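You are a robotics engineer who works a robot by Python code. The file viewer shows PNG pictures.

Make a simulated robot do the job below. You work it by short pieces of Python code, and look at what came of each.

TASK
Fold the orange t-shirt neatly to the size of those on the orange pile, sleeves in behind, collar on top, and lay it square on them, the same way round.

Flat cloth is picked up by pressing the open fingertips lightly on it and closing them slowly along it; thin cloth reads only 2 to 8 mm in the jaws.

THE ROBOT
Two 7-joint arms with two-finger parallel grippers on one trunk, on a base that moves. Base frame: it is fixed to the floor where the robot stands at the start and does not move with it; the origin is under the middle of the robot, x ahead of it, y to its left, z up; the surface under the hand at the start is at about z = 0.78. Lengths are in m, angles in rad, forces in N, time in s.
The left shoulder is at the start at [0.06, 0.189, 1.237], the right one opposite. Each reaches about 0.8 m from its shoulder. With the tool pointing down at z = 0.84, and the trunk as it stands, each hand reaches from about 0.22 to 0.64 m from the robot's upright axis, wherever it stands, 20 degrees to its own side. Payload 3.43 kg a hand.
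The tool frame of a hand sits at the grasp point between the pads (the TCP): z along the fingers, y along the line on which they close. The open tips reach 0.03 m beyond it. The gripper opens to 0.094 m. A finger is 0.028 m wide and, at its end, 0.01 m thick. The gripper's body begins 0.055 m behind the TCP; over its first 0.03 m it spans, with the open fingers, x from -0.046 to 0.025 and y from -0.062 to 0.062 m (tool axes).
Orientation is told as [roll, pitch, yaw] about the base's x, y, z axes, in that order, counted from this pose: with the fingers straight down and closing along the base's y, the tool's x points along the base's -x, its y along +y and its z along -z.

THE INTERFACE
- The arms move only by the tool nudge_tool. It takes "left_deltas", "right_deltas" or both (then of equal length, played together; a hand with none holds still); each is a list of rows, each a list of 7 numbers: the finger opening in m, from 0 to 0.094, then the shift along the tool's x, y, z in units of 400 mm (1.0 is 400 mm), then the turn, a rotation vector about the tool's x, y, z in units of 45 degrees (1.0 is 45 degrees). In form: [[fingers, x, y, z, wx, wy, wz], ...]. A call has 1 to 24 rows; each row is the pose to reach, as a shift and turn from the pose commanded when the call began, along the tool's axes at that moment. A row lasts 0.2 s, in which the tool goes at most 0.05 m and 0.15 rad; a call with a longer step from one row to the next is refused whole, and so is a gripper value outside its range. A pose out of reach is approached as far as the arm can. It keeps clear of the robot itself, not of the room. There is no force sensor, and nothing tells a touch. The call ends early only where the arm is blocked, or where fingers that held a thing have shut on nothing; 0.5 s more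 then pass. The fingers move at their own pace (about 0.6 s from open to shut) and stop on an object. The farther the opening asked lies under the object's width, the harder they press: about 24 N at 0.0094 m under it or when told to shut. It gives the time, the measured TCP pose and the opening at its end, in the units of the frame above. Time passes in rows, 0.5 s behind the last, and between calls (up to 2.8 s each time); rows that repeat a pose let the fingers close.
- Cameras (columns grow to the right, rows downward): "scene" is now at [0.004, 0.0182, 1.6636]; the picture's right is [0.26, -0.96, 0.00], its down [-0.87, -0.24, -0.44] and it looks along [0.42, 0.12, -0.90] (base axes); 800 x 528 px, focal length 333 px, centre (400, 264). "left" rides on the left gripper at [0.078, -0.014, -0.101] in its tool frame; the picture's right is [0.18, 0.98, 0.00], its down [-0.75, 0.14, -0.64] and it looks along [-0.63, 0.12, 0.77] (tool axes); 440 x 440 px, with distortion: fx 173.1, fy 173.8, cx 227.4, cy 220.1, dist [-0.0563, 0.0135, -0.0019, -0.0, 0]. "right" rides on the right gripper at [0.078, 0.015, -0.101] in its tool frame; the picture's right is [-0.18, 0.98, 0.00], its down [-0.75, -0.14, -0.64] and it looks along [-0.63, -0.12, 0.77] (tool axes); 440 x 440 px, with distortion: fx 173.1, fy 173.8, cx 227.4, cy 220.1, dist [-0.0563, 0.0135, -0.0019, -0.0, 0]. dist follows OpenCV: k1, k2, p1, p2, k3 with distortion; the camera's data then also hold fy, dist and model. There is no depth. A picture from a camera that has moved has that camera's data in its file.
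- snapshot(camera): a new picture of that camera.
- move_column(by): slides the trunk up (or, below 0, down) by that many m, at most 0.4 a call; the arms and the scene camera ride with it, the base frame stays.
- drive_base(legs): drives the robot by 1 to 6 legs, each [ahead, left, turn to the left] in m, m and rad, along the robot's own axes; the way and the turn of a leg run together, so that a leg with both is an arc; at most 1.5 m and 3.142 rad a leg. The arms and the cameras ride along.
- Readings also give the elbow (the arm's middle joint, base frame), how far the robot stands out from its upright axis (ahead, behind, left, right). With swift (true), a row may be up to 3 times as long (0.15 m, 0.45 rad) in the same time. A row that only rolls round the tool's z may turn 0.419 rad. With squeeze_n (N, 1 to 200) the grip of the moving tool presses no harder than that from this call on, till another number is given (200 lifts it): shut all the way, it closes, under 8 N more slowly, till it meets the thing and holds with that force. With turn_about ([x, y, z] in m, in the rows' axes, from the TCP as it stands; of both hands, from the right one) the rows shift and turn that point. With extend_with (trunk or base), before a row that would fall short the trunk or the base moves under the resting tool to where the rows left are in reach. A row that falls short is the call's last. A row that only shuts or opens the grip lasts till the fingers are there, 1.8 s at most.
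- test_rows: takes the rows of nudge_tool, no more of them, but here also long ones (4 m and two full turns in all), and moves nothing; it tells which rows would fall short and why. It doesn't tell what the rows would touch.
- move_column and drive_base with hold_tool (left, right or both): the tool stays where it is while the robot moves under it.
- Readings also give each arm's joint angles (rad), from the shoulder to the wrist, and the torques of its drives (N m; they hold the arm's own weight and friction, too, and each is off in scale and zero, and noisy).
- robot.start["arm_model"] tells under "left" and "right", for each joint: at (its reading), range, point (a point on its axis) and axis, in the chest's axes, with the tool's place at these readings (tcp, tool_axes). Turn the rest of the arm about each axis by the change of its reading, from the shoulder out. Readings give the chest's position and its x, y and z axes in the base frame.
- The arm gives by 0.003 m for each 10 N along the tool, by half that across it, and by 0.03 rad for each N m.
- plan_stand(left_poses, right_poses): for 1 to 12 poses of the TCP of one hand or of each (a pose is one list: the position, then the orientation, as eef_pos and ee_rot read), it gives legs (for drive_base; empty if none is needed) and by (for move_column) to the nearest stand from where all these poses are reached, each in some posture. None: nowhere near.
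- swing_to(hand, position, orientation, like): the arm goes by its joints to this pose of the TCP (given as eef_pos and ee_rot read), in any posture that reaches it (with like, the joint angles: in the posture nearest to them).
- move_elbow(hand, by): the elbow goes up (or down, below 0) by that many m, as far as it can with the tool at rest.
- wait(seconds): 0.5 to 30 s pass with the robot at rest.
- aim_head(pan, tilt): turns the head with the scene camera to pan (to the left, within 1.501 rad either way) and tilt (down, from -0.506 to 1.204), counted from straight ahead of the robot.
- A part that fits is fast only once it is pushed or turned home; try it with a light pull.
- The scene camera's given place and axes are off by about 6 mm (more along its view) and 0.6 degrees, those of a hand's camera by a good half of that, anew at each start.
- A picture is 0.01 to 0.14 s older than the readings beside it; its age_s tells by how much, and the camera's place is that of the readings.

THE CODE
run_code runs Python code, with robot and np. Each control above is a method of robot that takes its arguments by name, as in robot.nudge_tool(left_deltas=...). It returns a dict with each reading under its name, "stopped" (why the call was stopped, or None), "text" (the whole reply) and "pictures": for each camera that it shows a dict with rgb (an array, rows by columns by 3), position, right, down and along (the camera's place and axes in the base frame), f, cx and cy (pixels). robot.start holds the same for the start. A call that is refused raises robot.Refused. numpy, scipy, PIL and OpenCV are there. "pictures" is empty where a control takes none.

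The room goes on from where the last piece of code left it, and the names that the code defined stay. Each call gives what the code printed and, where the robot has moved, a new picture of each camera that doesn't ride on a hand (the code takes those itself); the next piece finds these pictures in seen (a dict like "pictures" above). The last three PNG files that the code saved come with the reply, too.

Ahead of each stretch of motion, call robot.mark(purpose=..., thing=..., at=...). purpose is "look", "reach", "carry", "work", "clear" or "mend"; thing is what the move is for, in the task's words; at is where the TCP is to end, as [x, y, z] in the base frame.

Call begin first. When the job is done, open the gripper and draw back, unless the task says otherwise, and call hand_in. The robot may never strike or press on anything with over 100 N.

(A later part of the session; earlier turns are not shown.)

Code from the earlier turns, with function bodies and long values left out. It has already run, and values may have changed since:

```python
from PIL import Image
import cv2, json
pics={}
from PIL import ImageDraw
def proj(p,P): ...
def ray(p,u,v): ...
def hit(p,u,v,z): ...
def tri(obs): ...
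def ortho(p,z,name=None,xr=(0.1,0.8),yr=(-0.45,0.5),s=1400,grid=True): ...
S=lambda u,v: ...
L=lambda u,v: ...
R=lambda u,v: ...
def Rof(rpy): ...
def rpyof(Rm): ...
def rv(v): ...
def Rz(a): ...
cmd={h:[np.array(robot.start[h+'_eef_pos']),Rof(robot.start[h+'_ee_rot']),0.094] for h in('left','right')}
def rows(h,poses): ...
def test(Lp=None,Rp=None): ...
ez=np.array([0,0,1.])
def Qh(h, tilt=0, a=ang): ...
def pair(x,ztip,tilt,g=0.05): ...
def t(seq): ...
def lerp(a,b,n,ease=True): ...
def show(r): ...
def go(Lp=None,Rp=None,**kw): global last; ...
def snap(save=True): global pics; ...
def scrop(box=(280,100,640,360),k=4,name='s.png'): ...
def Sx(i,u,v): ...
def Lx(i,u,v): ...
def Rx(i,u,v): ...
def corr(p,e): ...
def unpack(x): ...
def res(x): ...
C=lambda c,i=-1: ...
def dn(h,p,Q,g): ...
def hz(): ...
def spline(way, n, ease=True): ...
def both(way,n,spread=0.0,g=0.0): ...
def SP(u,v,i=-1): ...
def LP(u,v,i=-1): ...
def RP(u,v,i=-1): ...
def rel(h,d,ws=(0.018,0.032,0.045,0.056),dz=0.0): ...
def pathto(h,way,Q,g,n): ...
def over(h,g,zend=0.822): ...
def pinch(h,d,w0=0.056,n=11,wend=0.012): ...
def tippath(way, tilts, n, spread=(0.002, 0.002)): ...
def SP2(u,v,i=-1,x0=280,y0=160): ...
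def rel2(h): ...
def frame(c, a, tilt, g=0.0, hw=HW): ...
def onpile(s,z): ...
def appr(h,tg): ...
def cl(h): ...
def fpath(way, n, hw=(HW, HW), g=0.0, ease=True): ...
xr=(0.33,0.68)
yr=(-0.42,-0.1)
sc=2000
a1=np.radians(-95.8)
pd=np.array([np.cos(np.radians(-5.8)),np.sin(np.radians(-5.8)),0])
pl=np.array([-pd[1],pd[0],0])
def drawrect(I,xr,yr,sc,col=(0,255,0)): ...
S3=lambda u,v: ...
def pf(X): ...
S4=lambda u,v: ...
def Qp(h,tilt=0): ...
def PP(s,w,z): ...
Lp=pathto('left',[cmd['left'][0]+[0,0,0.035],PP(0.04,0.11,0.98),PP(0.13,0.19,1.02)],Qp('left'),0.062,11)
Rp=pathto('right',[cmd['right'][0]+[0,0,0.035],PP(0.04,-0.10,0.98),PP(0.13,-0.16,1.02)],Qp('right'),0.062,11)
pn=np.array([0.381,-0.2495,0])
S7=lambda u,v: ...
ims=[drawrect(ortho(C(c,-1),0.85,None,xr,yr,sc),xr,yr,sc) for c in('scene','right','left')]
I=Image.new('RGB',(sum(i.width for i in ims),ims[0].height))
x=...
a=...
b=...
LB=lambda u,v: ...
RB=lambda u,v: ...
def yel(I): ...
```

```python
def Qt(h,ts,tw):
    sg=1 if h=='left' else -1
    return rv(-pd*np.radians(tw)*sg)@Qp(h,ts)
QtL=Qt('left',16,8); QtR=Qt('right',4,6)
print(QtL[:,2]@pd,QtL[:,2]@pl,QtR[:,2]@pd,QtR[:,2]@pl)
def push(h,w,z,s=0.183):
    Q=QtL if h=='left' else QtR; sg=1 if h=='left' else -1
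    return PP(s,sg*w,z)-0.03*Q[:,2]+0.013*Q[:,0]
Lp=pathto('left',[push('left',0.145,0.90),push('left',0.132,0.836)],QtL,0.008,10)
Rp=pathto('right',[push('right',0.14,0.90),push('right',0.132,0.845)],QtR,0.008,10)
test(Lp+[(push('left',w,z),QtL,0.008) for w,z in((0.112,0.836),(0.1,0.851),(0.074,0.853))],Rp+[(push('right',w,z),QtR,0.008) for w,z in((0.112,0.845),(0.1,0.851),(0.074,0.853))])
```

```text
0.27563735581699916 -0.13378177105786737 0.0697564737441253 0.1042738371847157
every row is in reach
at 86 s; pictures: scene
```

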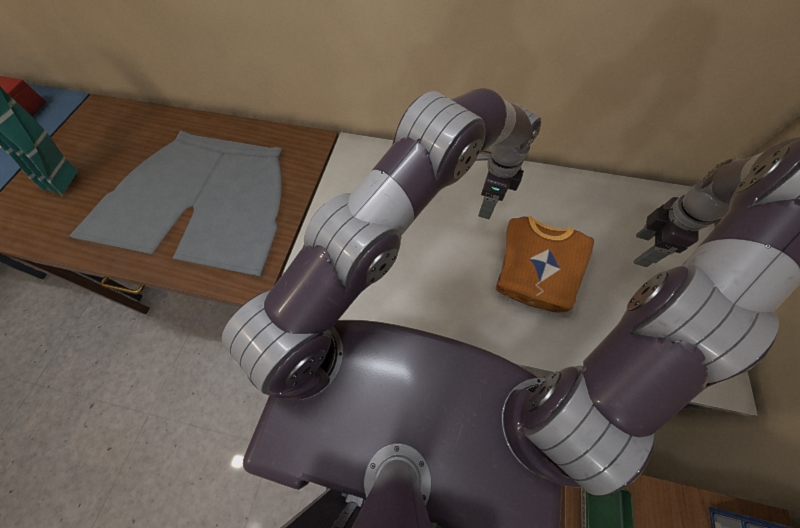

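```python
GP=0.013
Lp=pathto('left',[push('left',0.145,0.90),push('left',0.132,0.836)],QtL,GP,10)
Rp=pathto('right',[push('right',0.14,0.90),push('right',0.132,0.845)],QtR,GP,10)
robot.mark(purpose='mend',thing='folded orange t-shirt: tuck in the flared shoulder folds',at=list(push('left',0.074,0.853)))
go(Lp,Rp)
snap();scrop(box=(450,170,650,340),k=6)
```

```text
t 88.8 stopped None
left [ 0.5683 -0.1196  0.8633] err [-0.0016 -0.0006  0.0006] rot [0.279, -0.14, -1.676] roterr [-0.     0.    -0.004] w 0.0129
   q [-0.545, 1.492, -0.021, 0.925, 0.009, 0.431, -1.119] tau [-0.46, -16.93, -9.93, -4.12, -0.07, -0.21, 0.05]
right [ 0.5457 -0.4164  0.8734] err [-0.0003 -0.0013 -0.    ] rot [-0.068, -0.103, 1.473] roterr [-0.002  0.002  0.004] w 0.0128
   q [0.483, 1.44, -0.044, 1.009, 0.183, 0.717, -2.091] tau [0.5, -18.16, -9.75, -4.07, 0.21, -0.18, -0.05]
chest [0.0033, -0.0021, 1.2417]
hist 23
at 89 s; pictures: scene, left.png, right.png, s.png
```

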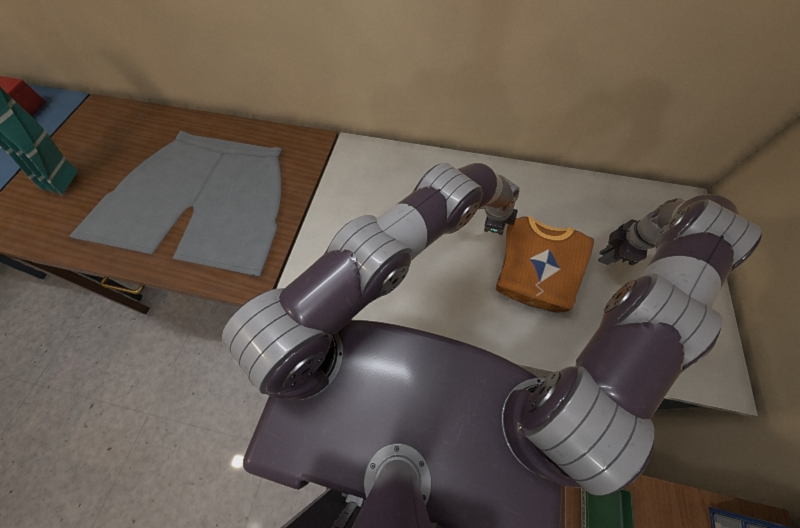

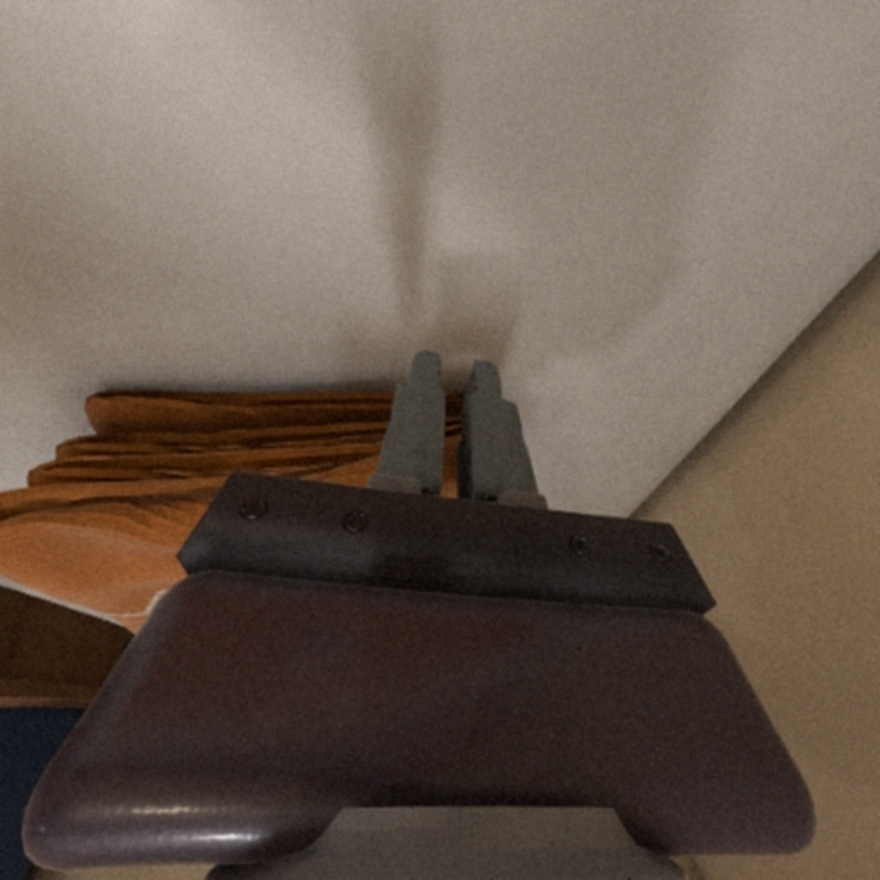

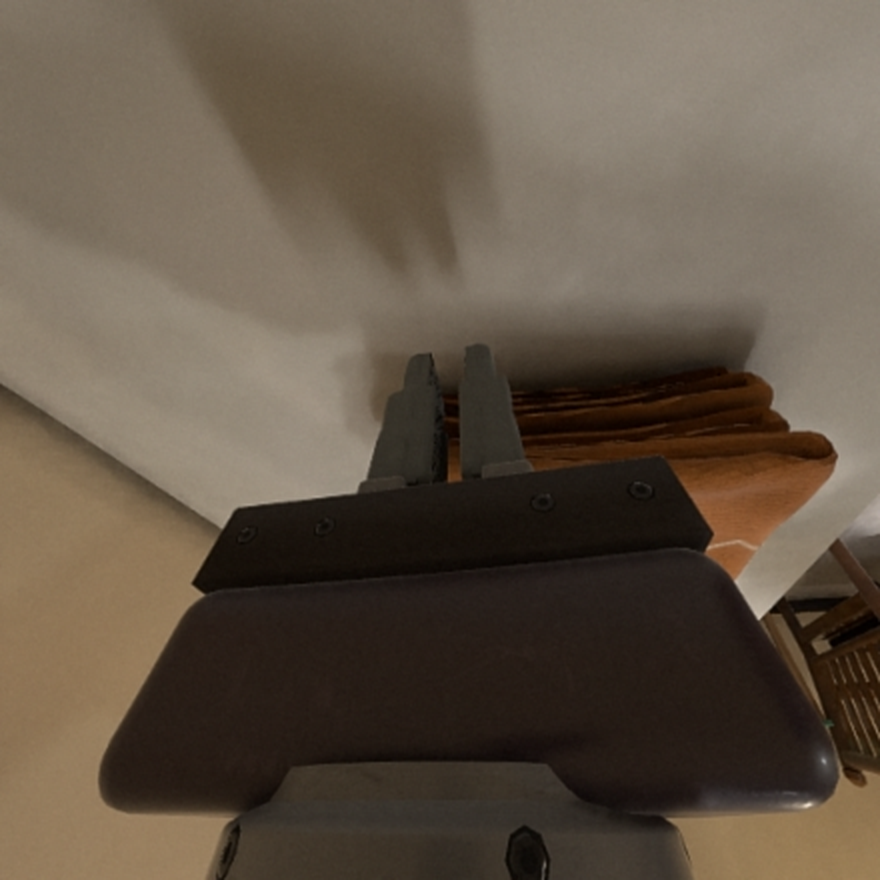

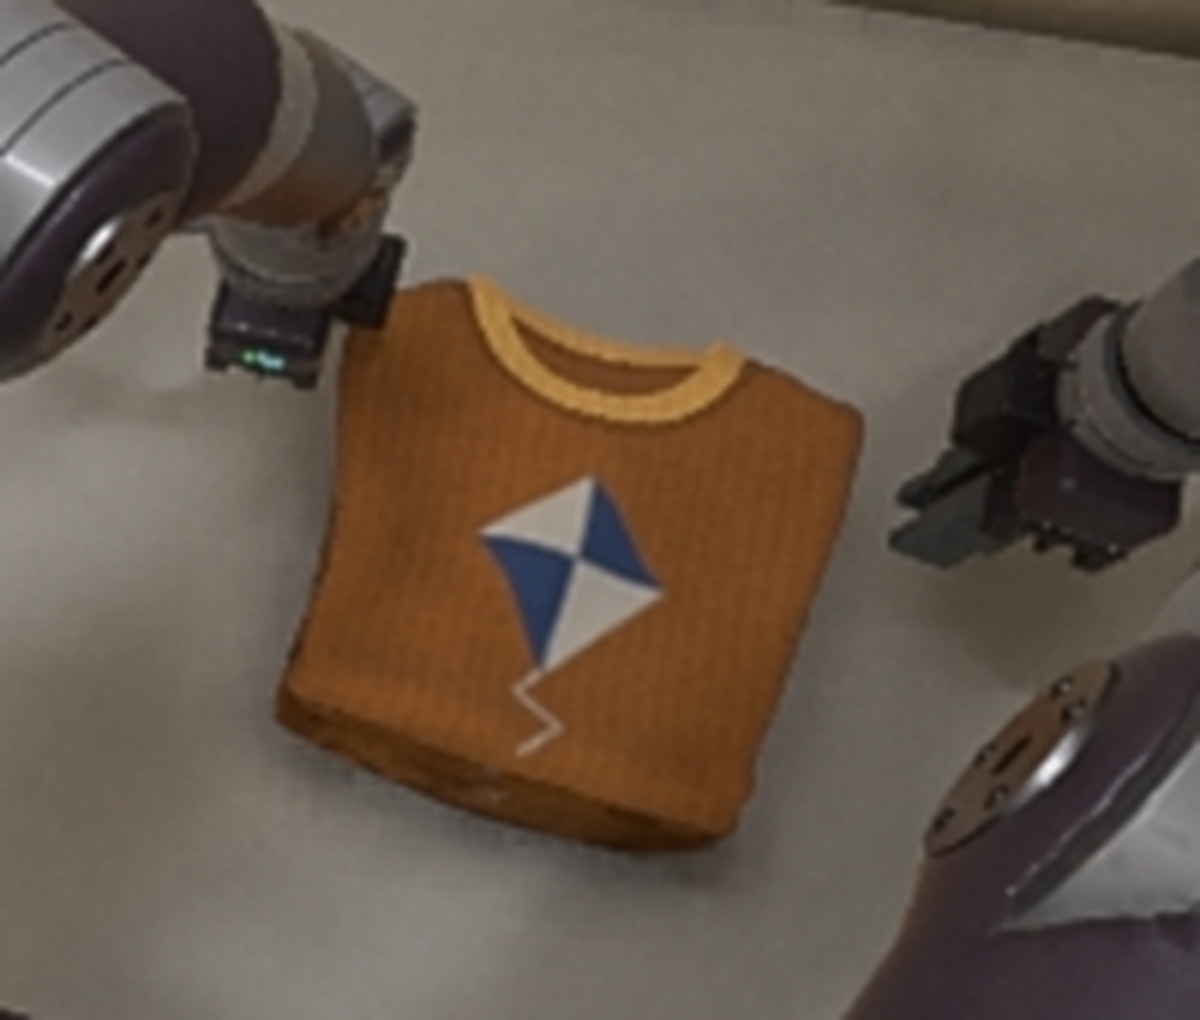

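```python
def sideview(p,w,name=None,sr=(-0.02,0.25),zr=(0.77,0.89),k=5000):
    ss=np.arange(sr[0],sr[1],1/k); zs=np.arange(zr[1],zr[0],-1/k)
    Z,Ss=np.meshgrid(zs,ss,indexing='ij')
    Pw=pn+Ss[...,None]*pd+w*pl+Z[...,None]*ez
    uv=proj(p,Pw).astype(np.float32)
    I=Image.fromarray(cv2.remap(p['rgb'],uv[...,0],uv[...,1],cv2.INTER_CUBIC)).point(lambda v:int(255*(v/255)**0.65))
    d=ImageDraw.Draw(I,'RGBA')
    for z in np.arange(0.78,zr[1],0.01):
        d.line([(0,(zr[1]-z)*k),(I.width,(zr[1]-z)*k)],fill=(0,255,255,60)); d.text((2,(zr[1]-z)*k),'%.2f'%z,fill=(255,255,0))
    for s in np.arange(0,sr[1],0.05): d.text(((s-sr[0])*k,2),'%.2f'%s,fill=(255,255,0))
    if name: I.save(name)
    return I
sideview(C('left'),0.096,'a.png'); sideview(C('right'),-0.096,'b.png')
for w in(0.11,0.115):
    for h,(u,v),sg in(('left',(450,437),1),('left',(370,457),1),('right',(453,441),-1)):
        p=C(h); d=ray(p,u/2,v/2); tt=(sg*w-(p['position']-pn)@pl)/(d@pl); print(w,h,pf(p['position']+tt*d))
```

```text
0.11 left [0.187 0.11  0.836]
0.11 left [0.147 0.11  0.846]
0.11 right [ 0.19  -0.11   0.845]
0.115 left [0.185 0.115 0.84 ]
0.115 left [0.146 0.115 0.85 ]
0.115 right [ 0.188 -0.115  0.85 ]
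at 89 s; pictures: a.png, b.png
```

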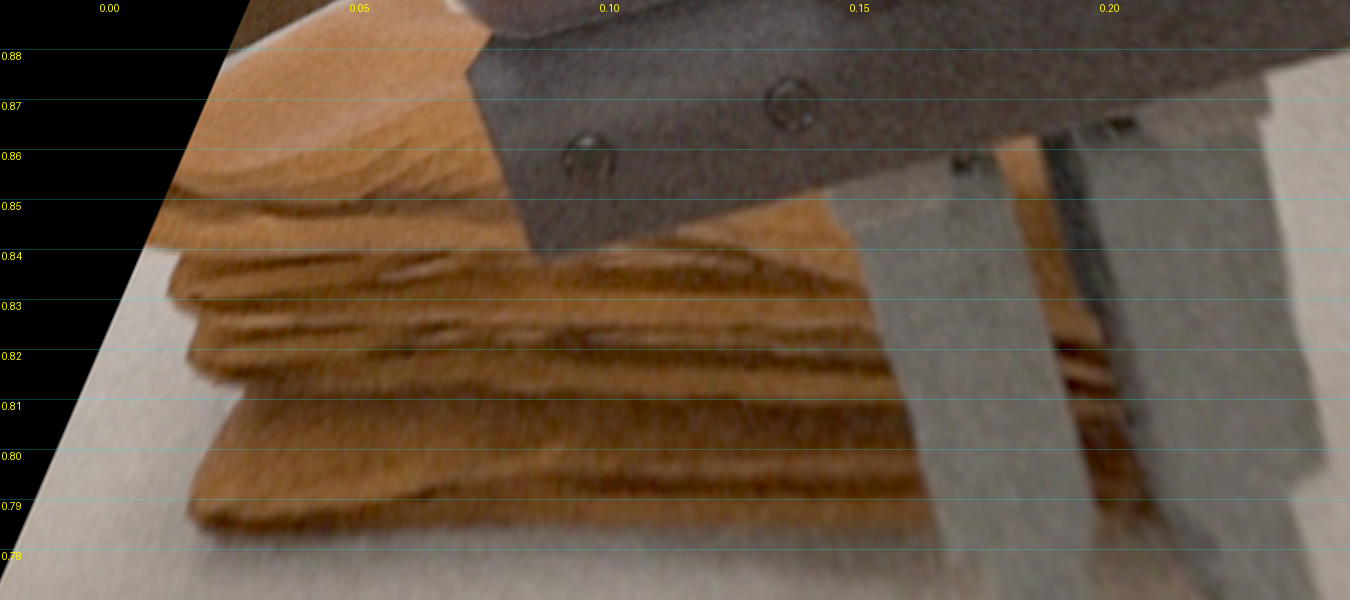

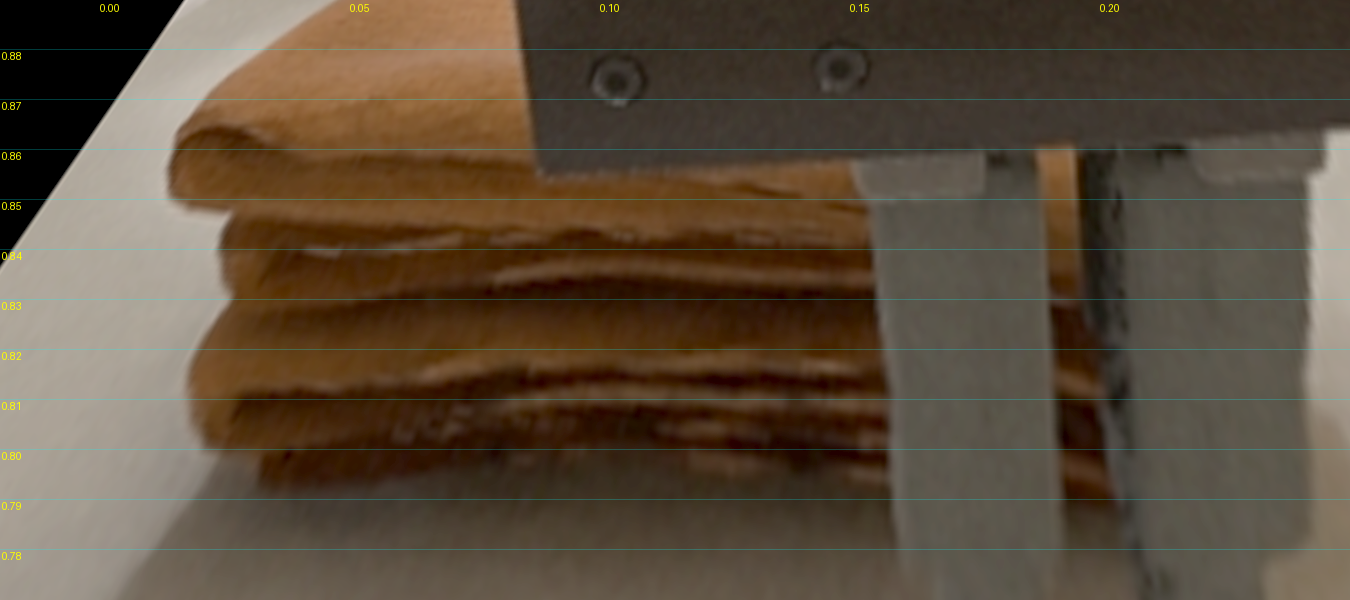

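```python
Lp=pathto('left',[push('left',0.113,0.836),push('left',0.102,0.849),push('left',0.075,0.852)],QtL,GP,11)
Rp=pathto('right',[push('right',0.113,0.843),push('right',0.102,0.847),push('right',0.075,0.849)],QtR,GP,11)
go(Lp,Rp)
snap();scrop(box=(450,170,650,340),k=6)
```

```text
t 91.2 stopped None
left [ 0.5625 -0.1759  0.8802] err [-0.0016 -0.0002  0.0015] rot [0.279, -0.138, -1.676] roterr [ 0.002  0.    -0.004] w 0.0128
   q [-0.637, 1.604, -0.103, 0.719, -0.045, 0.611, -0.986] tau [-0.67, -16.95, -9.97, -3.72, 0.04, -0.24, -0.02]
right [ 0.5511 -0.3595  0.8784] err [-0.0007 -0.0011  0.001 ] rot [-0.07, -0.101, 1.473] roterr [-0.004  0.     0.003] w 0.0128
   q [0.379, 1.34, 0.012, 1.141, 0.201, 0.616, -2.011] tau [0.19, -16.9, -9.5, -3.65, 0.22, 0.11, -0.06]
chest [0.0031, -0.0019, 1.2417]
hist 24
at 91 s; pictures: scene, left.png, right.png, s.png
```

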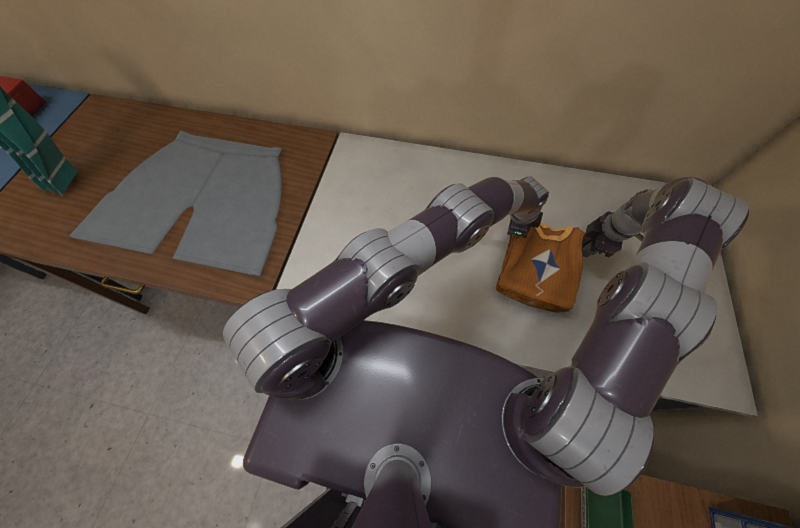

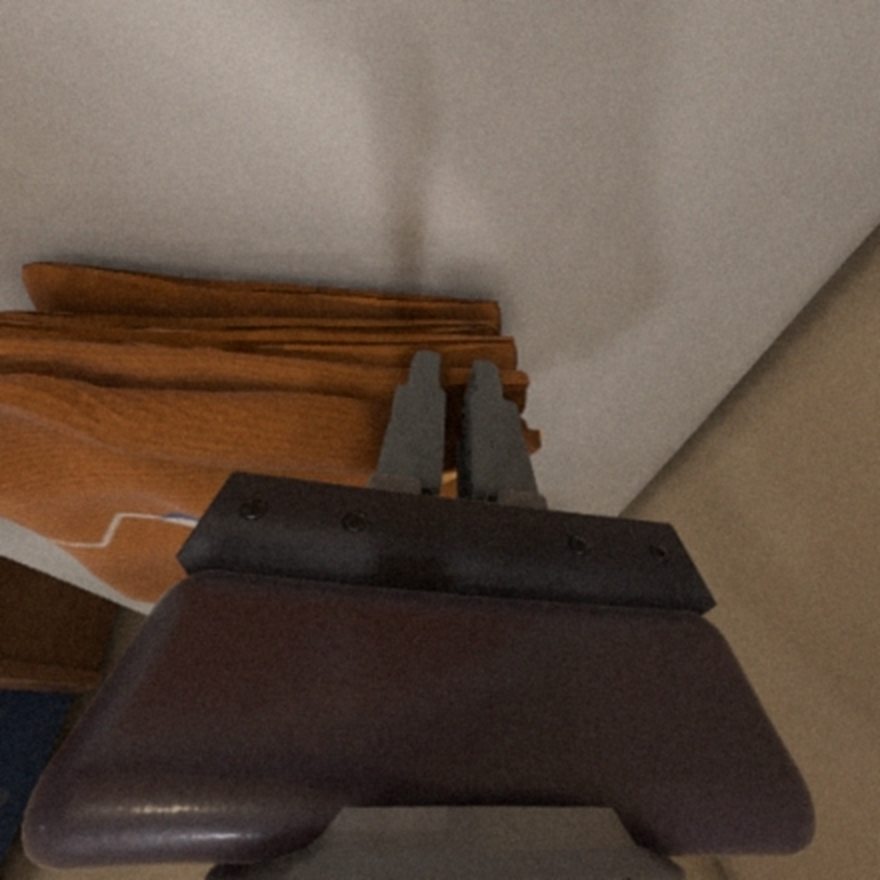

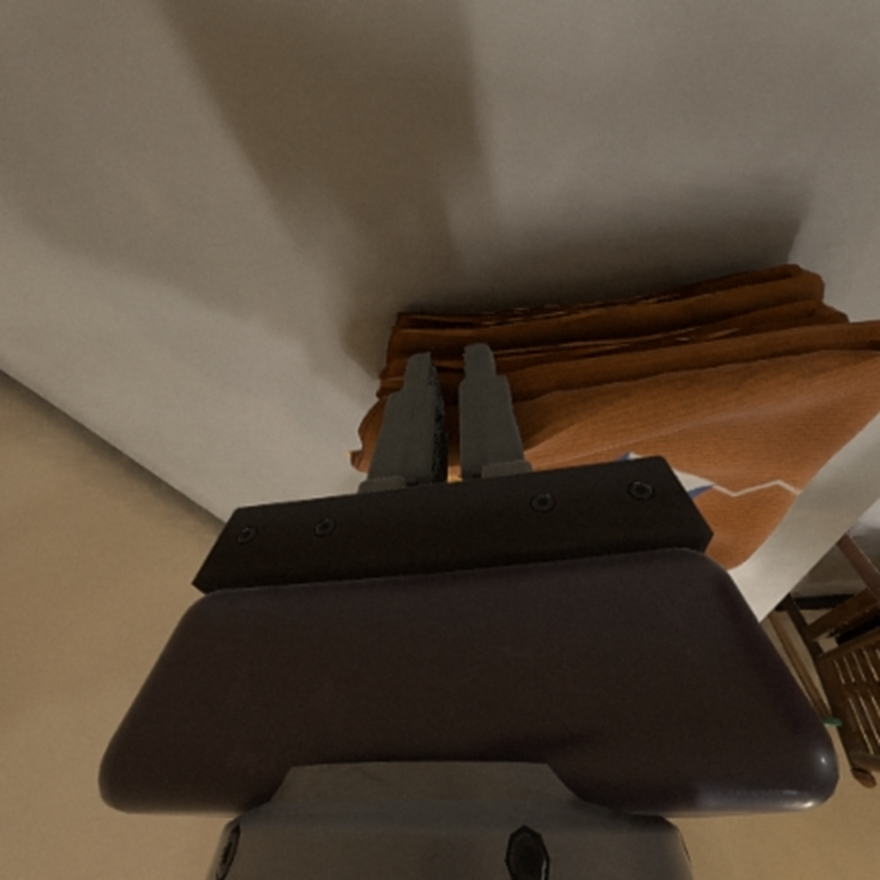

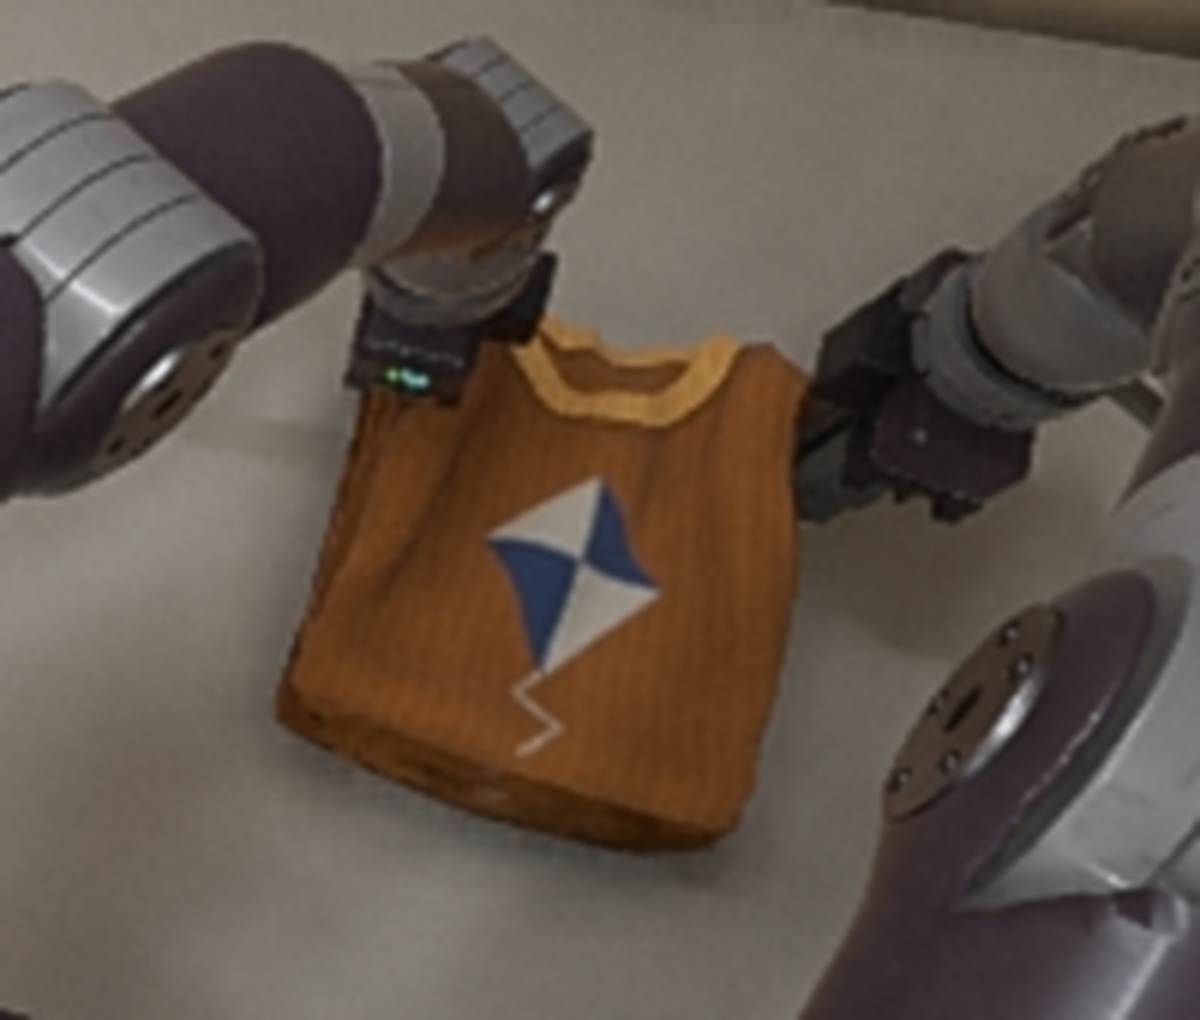

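```python
Lp=pathto('left',[push('left',0.10,0.854),push('left',0.122,0.856),push('left',0.135,0.87)],QtL,GP,10)
Rp=pathto('right',[push('right',0.10,0.852),push('right',0.122,0.854),push('right',0.135,0.87)],QtR,GP,10)
go(Lp,Rp)
snap();scrop(box=(450,170,650,340),k=6)
```

```text
t 93.7 stopped None
left [ 0.5691 -0.1164  0.8977] err [-0.0011 -0.0004  0.001 ] rot [0.279, -0.14, -1.676] roterr [-0.     0.    -0.004] w 0.0129
   q [-0.538, 1.37, 0.009, 1.014, 0.012, 0.433, -1.127] tau [-0.7, -15.95, -10.33, -4.0, -0.07, -0.16, 0.06]
right [ 0.545  -0.4188  0.8986] err [-0.0007 -0.0007  0.0002] rot [-0.068, -0.103, 1.473] roterr [-0.002  0.002  0.004] w 0.0128
   q [0.489, 1.361, -0.026, 1.054, 0.182, 0.733, -2.093] tau [0.62, -17.4, -10.23, -4.26, 0.06, 0.0, 0.05]
chest [0.0031, -0.002, 1.2417]
hist 25
at 94 s; pictures: scene, left.png, right.png, s.png
```

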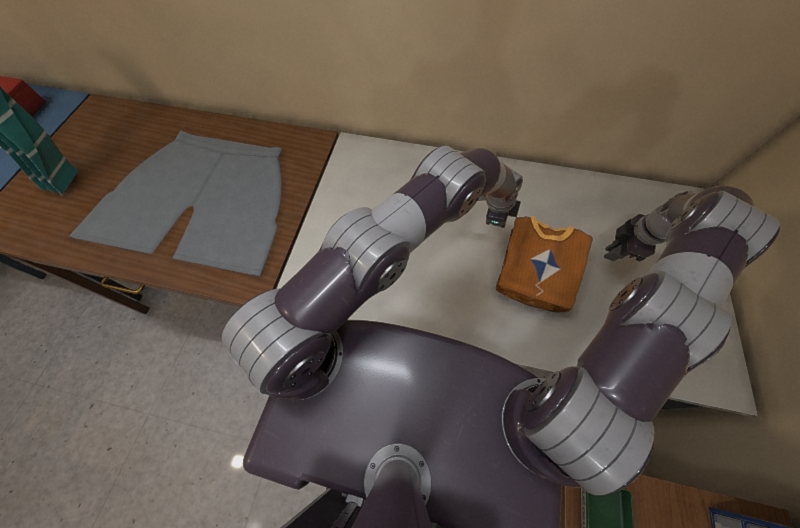

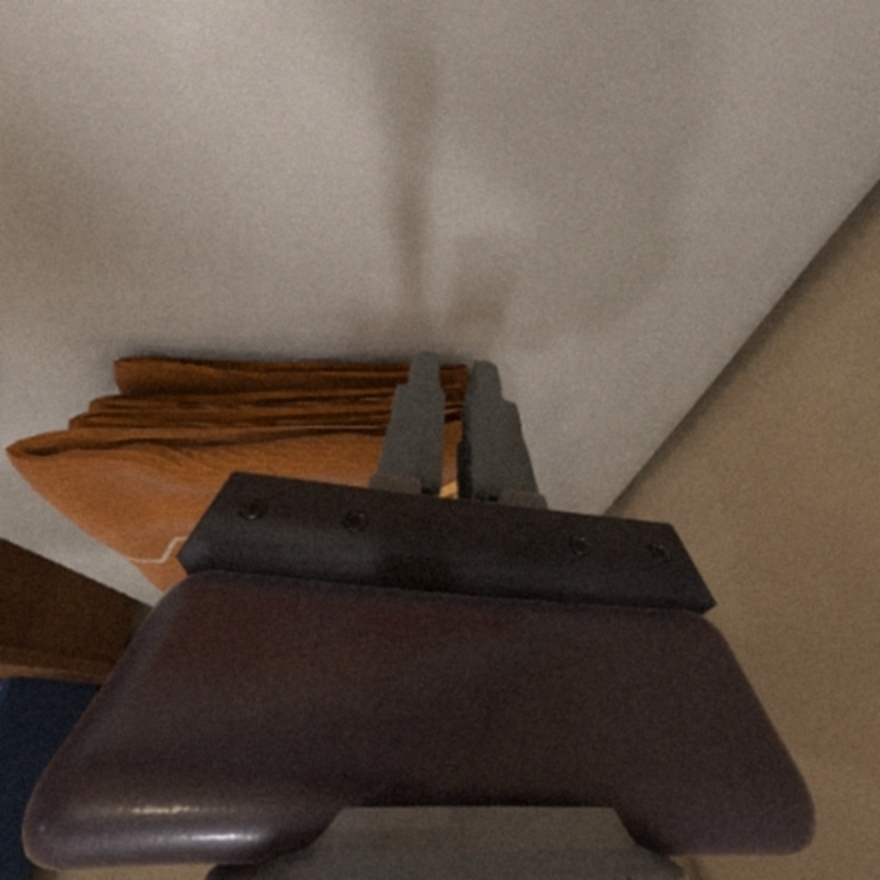

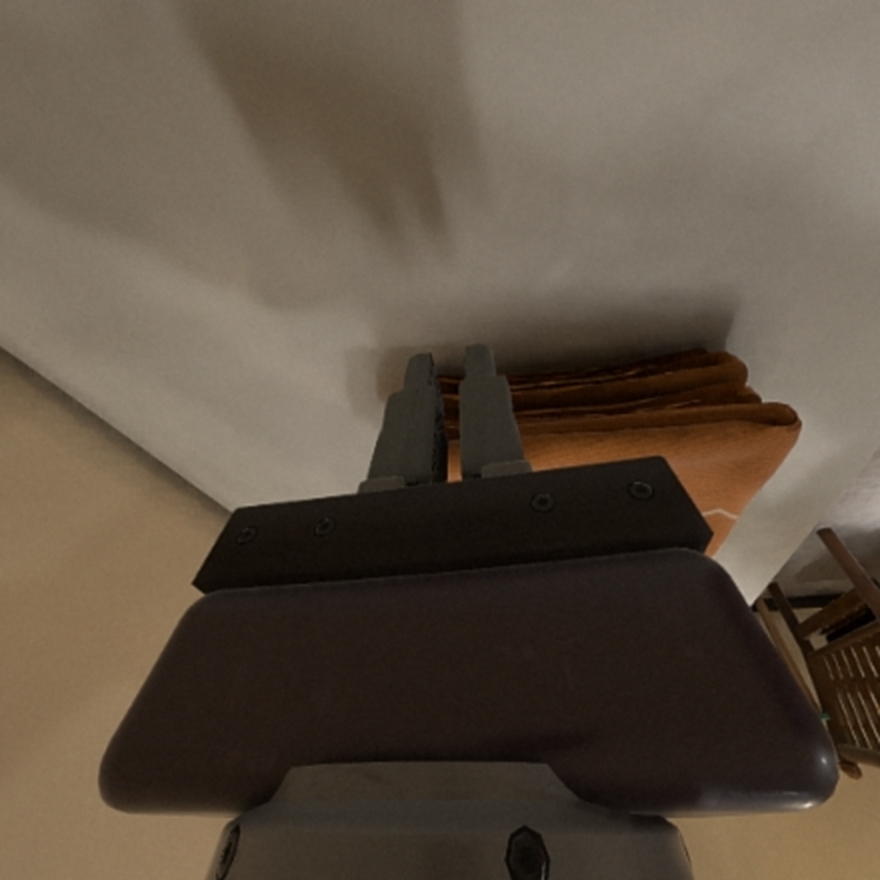

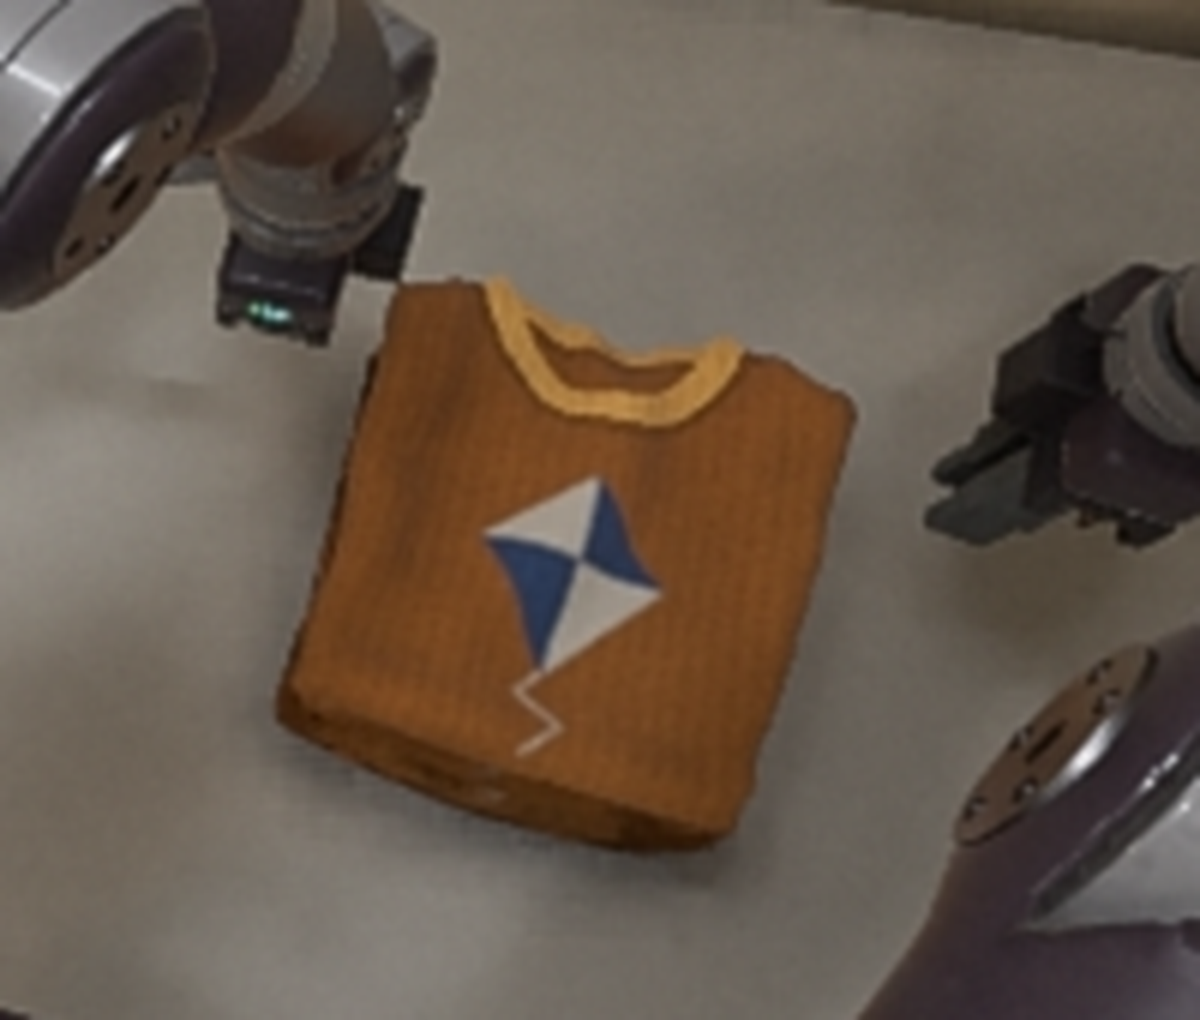

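```python
S6=lambda u,v:(C('scene'),450+(u+0.5)/6-0.5,170+(v+0.5)/6-0.5)
for z in(0.855,0.865,0.875):
    print(z,[pf(hit(*S6(u,v),z)) for u,v in((398,288),(380,350),(350,470),(857,412),(835,480),(808,590))])
for h,(u,v),sg in(('left',(450,420),1),('left',(370,432),1),('right',(453,440),-1),('right',(530,432),-1)):
    p=C(h); d=ray(p,u/2,v/2)
    print(h,[pf(p['position']+(sg*w-(p['position']-pn)@pl)/(d@pl)*d) for w in(0.095,0.10,0.105,0.11)])
ims=[drawrect(ortho(C('scene',i),0.86,None,xr,yr,sc),xr,yr,sc) for i in(23,25)]
I=Image.new('RGB',(sum(i.width for i in ims),ims[0].height)); x=0
for i in ims: I.paste(i,(x,0)); x+=i.width
I.save('a.png')
sideview(C('left'),0.096,'b.png',zr=(0.77,0.91)); sideview(C('right'),-0.096,'c.png',zr=(0.77,0.91))
```

```text
0.855 [array([0.22 , 0.1  , 0.855]), array([0.182, 0.101, 0.855]), array([0.114, 0.1  , 0.855]), array([ 0.225, -0.114,  0.855]), array([ 0.185, -0.109,  0.855]), array([ 0.124, -0.104,  0.855])]
0.865 [array([0.212, 0.101, 0.865]), array([0.175, 0.102, 0.865]), array([0.107, 0.101, 0.865]), array([ 0.218, -0.11 ,  0.865]), array([ 0.178, -0.105,  0.865]), array([ 0.118, -0.1  ,  0.865])]
0.875 [array([0.204, 0.103, 0.875]), array([0.168, 0.103, 0.875]), array([0.101, 0.103, 0.875]), array([ 0.21 , -0.106,  0.875]), array([ 0.171, -0.101,  0.875]), array([ 0.111, -0.096,  0.875])]
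left [array([0.199, 0.095, 0.841]), array([0.197, 0.1  , 0.846]), array([0.195, 0.105, 0.851]), array([0.192, 0.11 , 0.855])]
left [array([0.151, 0.095, 0.848]), array([0.15 , 0.1  , 0.853]), array([0.15 , 0.105, 0.857]), array([0.149, 0.11 , 0.862])]
right [array([ 0.193, -0.095,  0.853]), array([ 0.192, -0.1  ,  0.858]), array([ 0.191, -0.105,  0.863]), array([ 0.19 , -0.11 ,  0.868])]
right [array([ 0.148, -0.095,  0.853]), array([ 0.149, -0.1  ,  0.858]), array([ 0.149, -0.105,  0.862]), array([ 0.149, -0.11 ,  0.867])]
at 94 s; pictures: a.png, b.png, c.png
```

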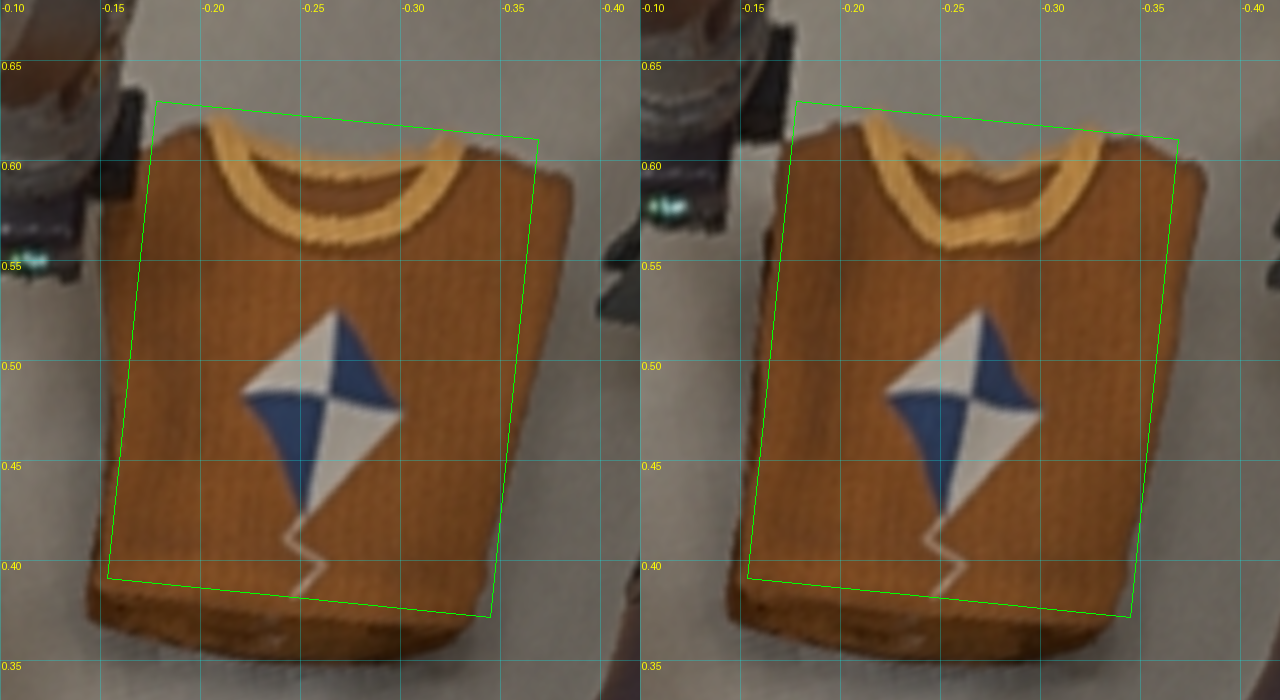

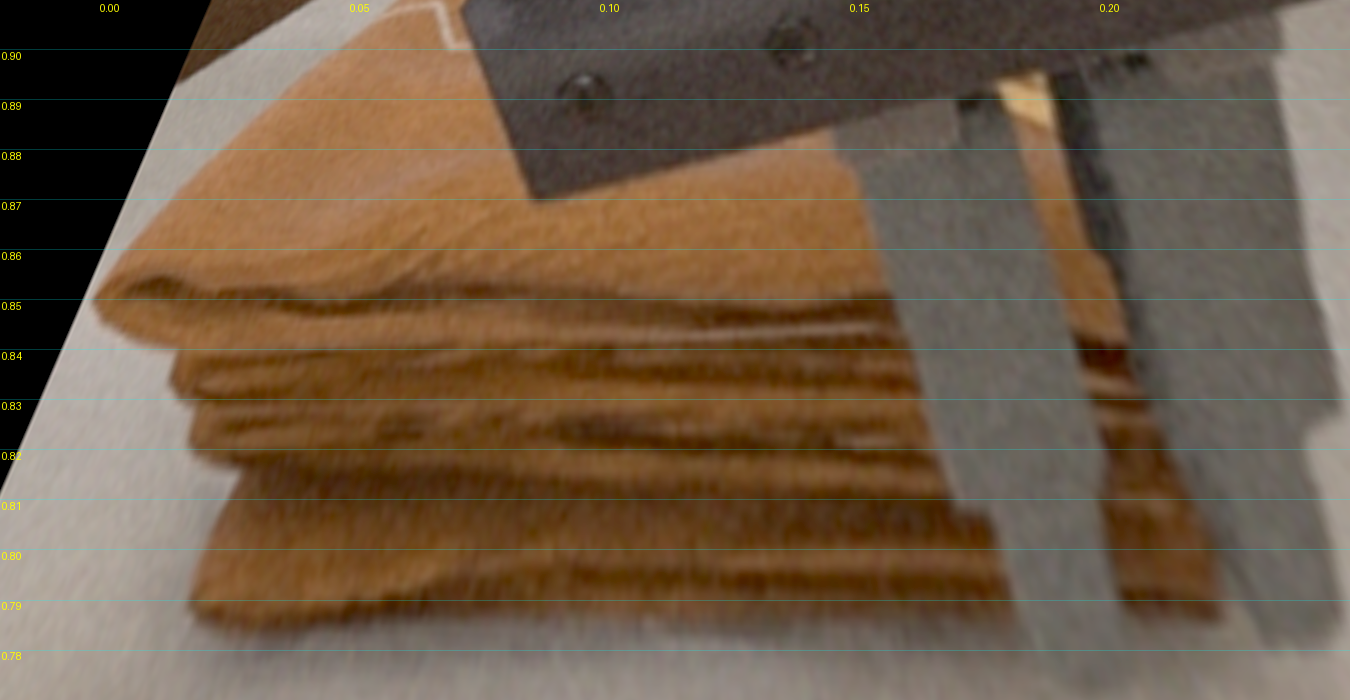

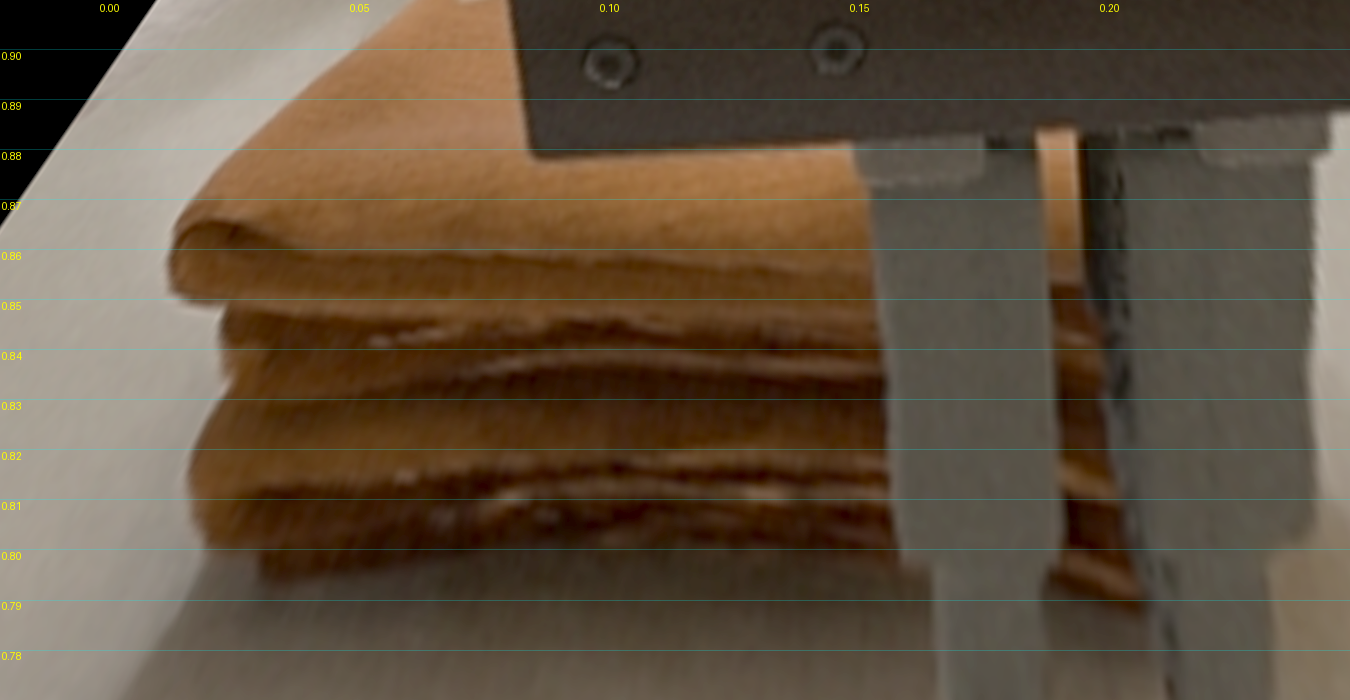

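```python
Lp=pathto('left',[PP(0.16,0.165,0.96),PP(0.07,0.20,1.07)],Qp('left'),0.094,9)
Rp=pathto('right',[PP(0.17,-0.16,0.96),PP(0.07,-0.17,1.07)],Qp('right'),0.094,9)
test(Lp,Rp)
robot.mark(purpose='clear',thing='folded orange t-shirt on the pile',at=list(Lp[-1][0]))
go(Lp,Rp)
snap(False);scrop(box=(470,190,630,340),k=7)
a=Image.fromarray(pics['left']['rgb']).crop((150,140,310,255)).resize((1280,920),Image.BICUBIC).point(lambda v:int(255*(v/255)**0.7)); a.save('b.png')
b=Image.fromarray(pics['right']['rgb']).crop((145,135,305,250)).resize((1280,920),Image.BICUBIC).point(lambda v:int(255*(v/255)**0.7)); b.save('c.png')
```

```text
every row is in reach
t 96.0 stopped None
left [ 0.47   -0.0584  1.071 ] err [-0.0009 -0.0008  0.001 ] rot [-0.002, 0.002, -1.675] roterr [ 0.002  0.002 -0.003] w 0.0935
   q [-0.543, 0.794, 0.031, 1.489, 0.0, 0.826, -1.133] tau [-0.88, -13.95, -9.11, -3.61, 0.01, 0.14, 0.05]
right [ 0.4326 -0.427   1.0709] err [-0.0009 -0.0013  0.0009] rot [0.0, -0.002, 1.466] roterr [ 0.002 -0.    -0.004] w 0.094
   q [0.569, 0.689, 0.059, 1.669, 0.003, 0.723, -2.037] tau [0.44, -13.02, -8.92, -4.21, 0.02, 0.04, 0.05]
chest [0.002, -0.0017, 1.2417]
hist 26
at 96 s; pictures: scene, s.png, b.png, c.png
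```

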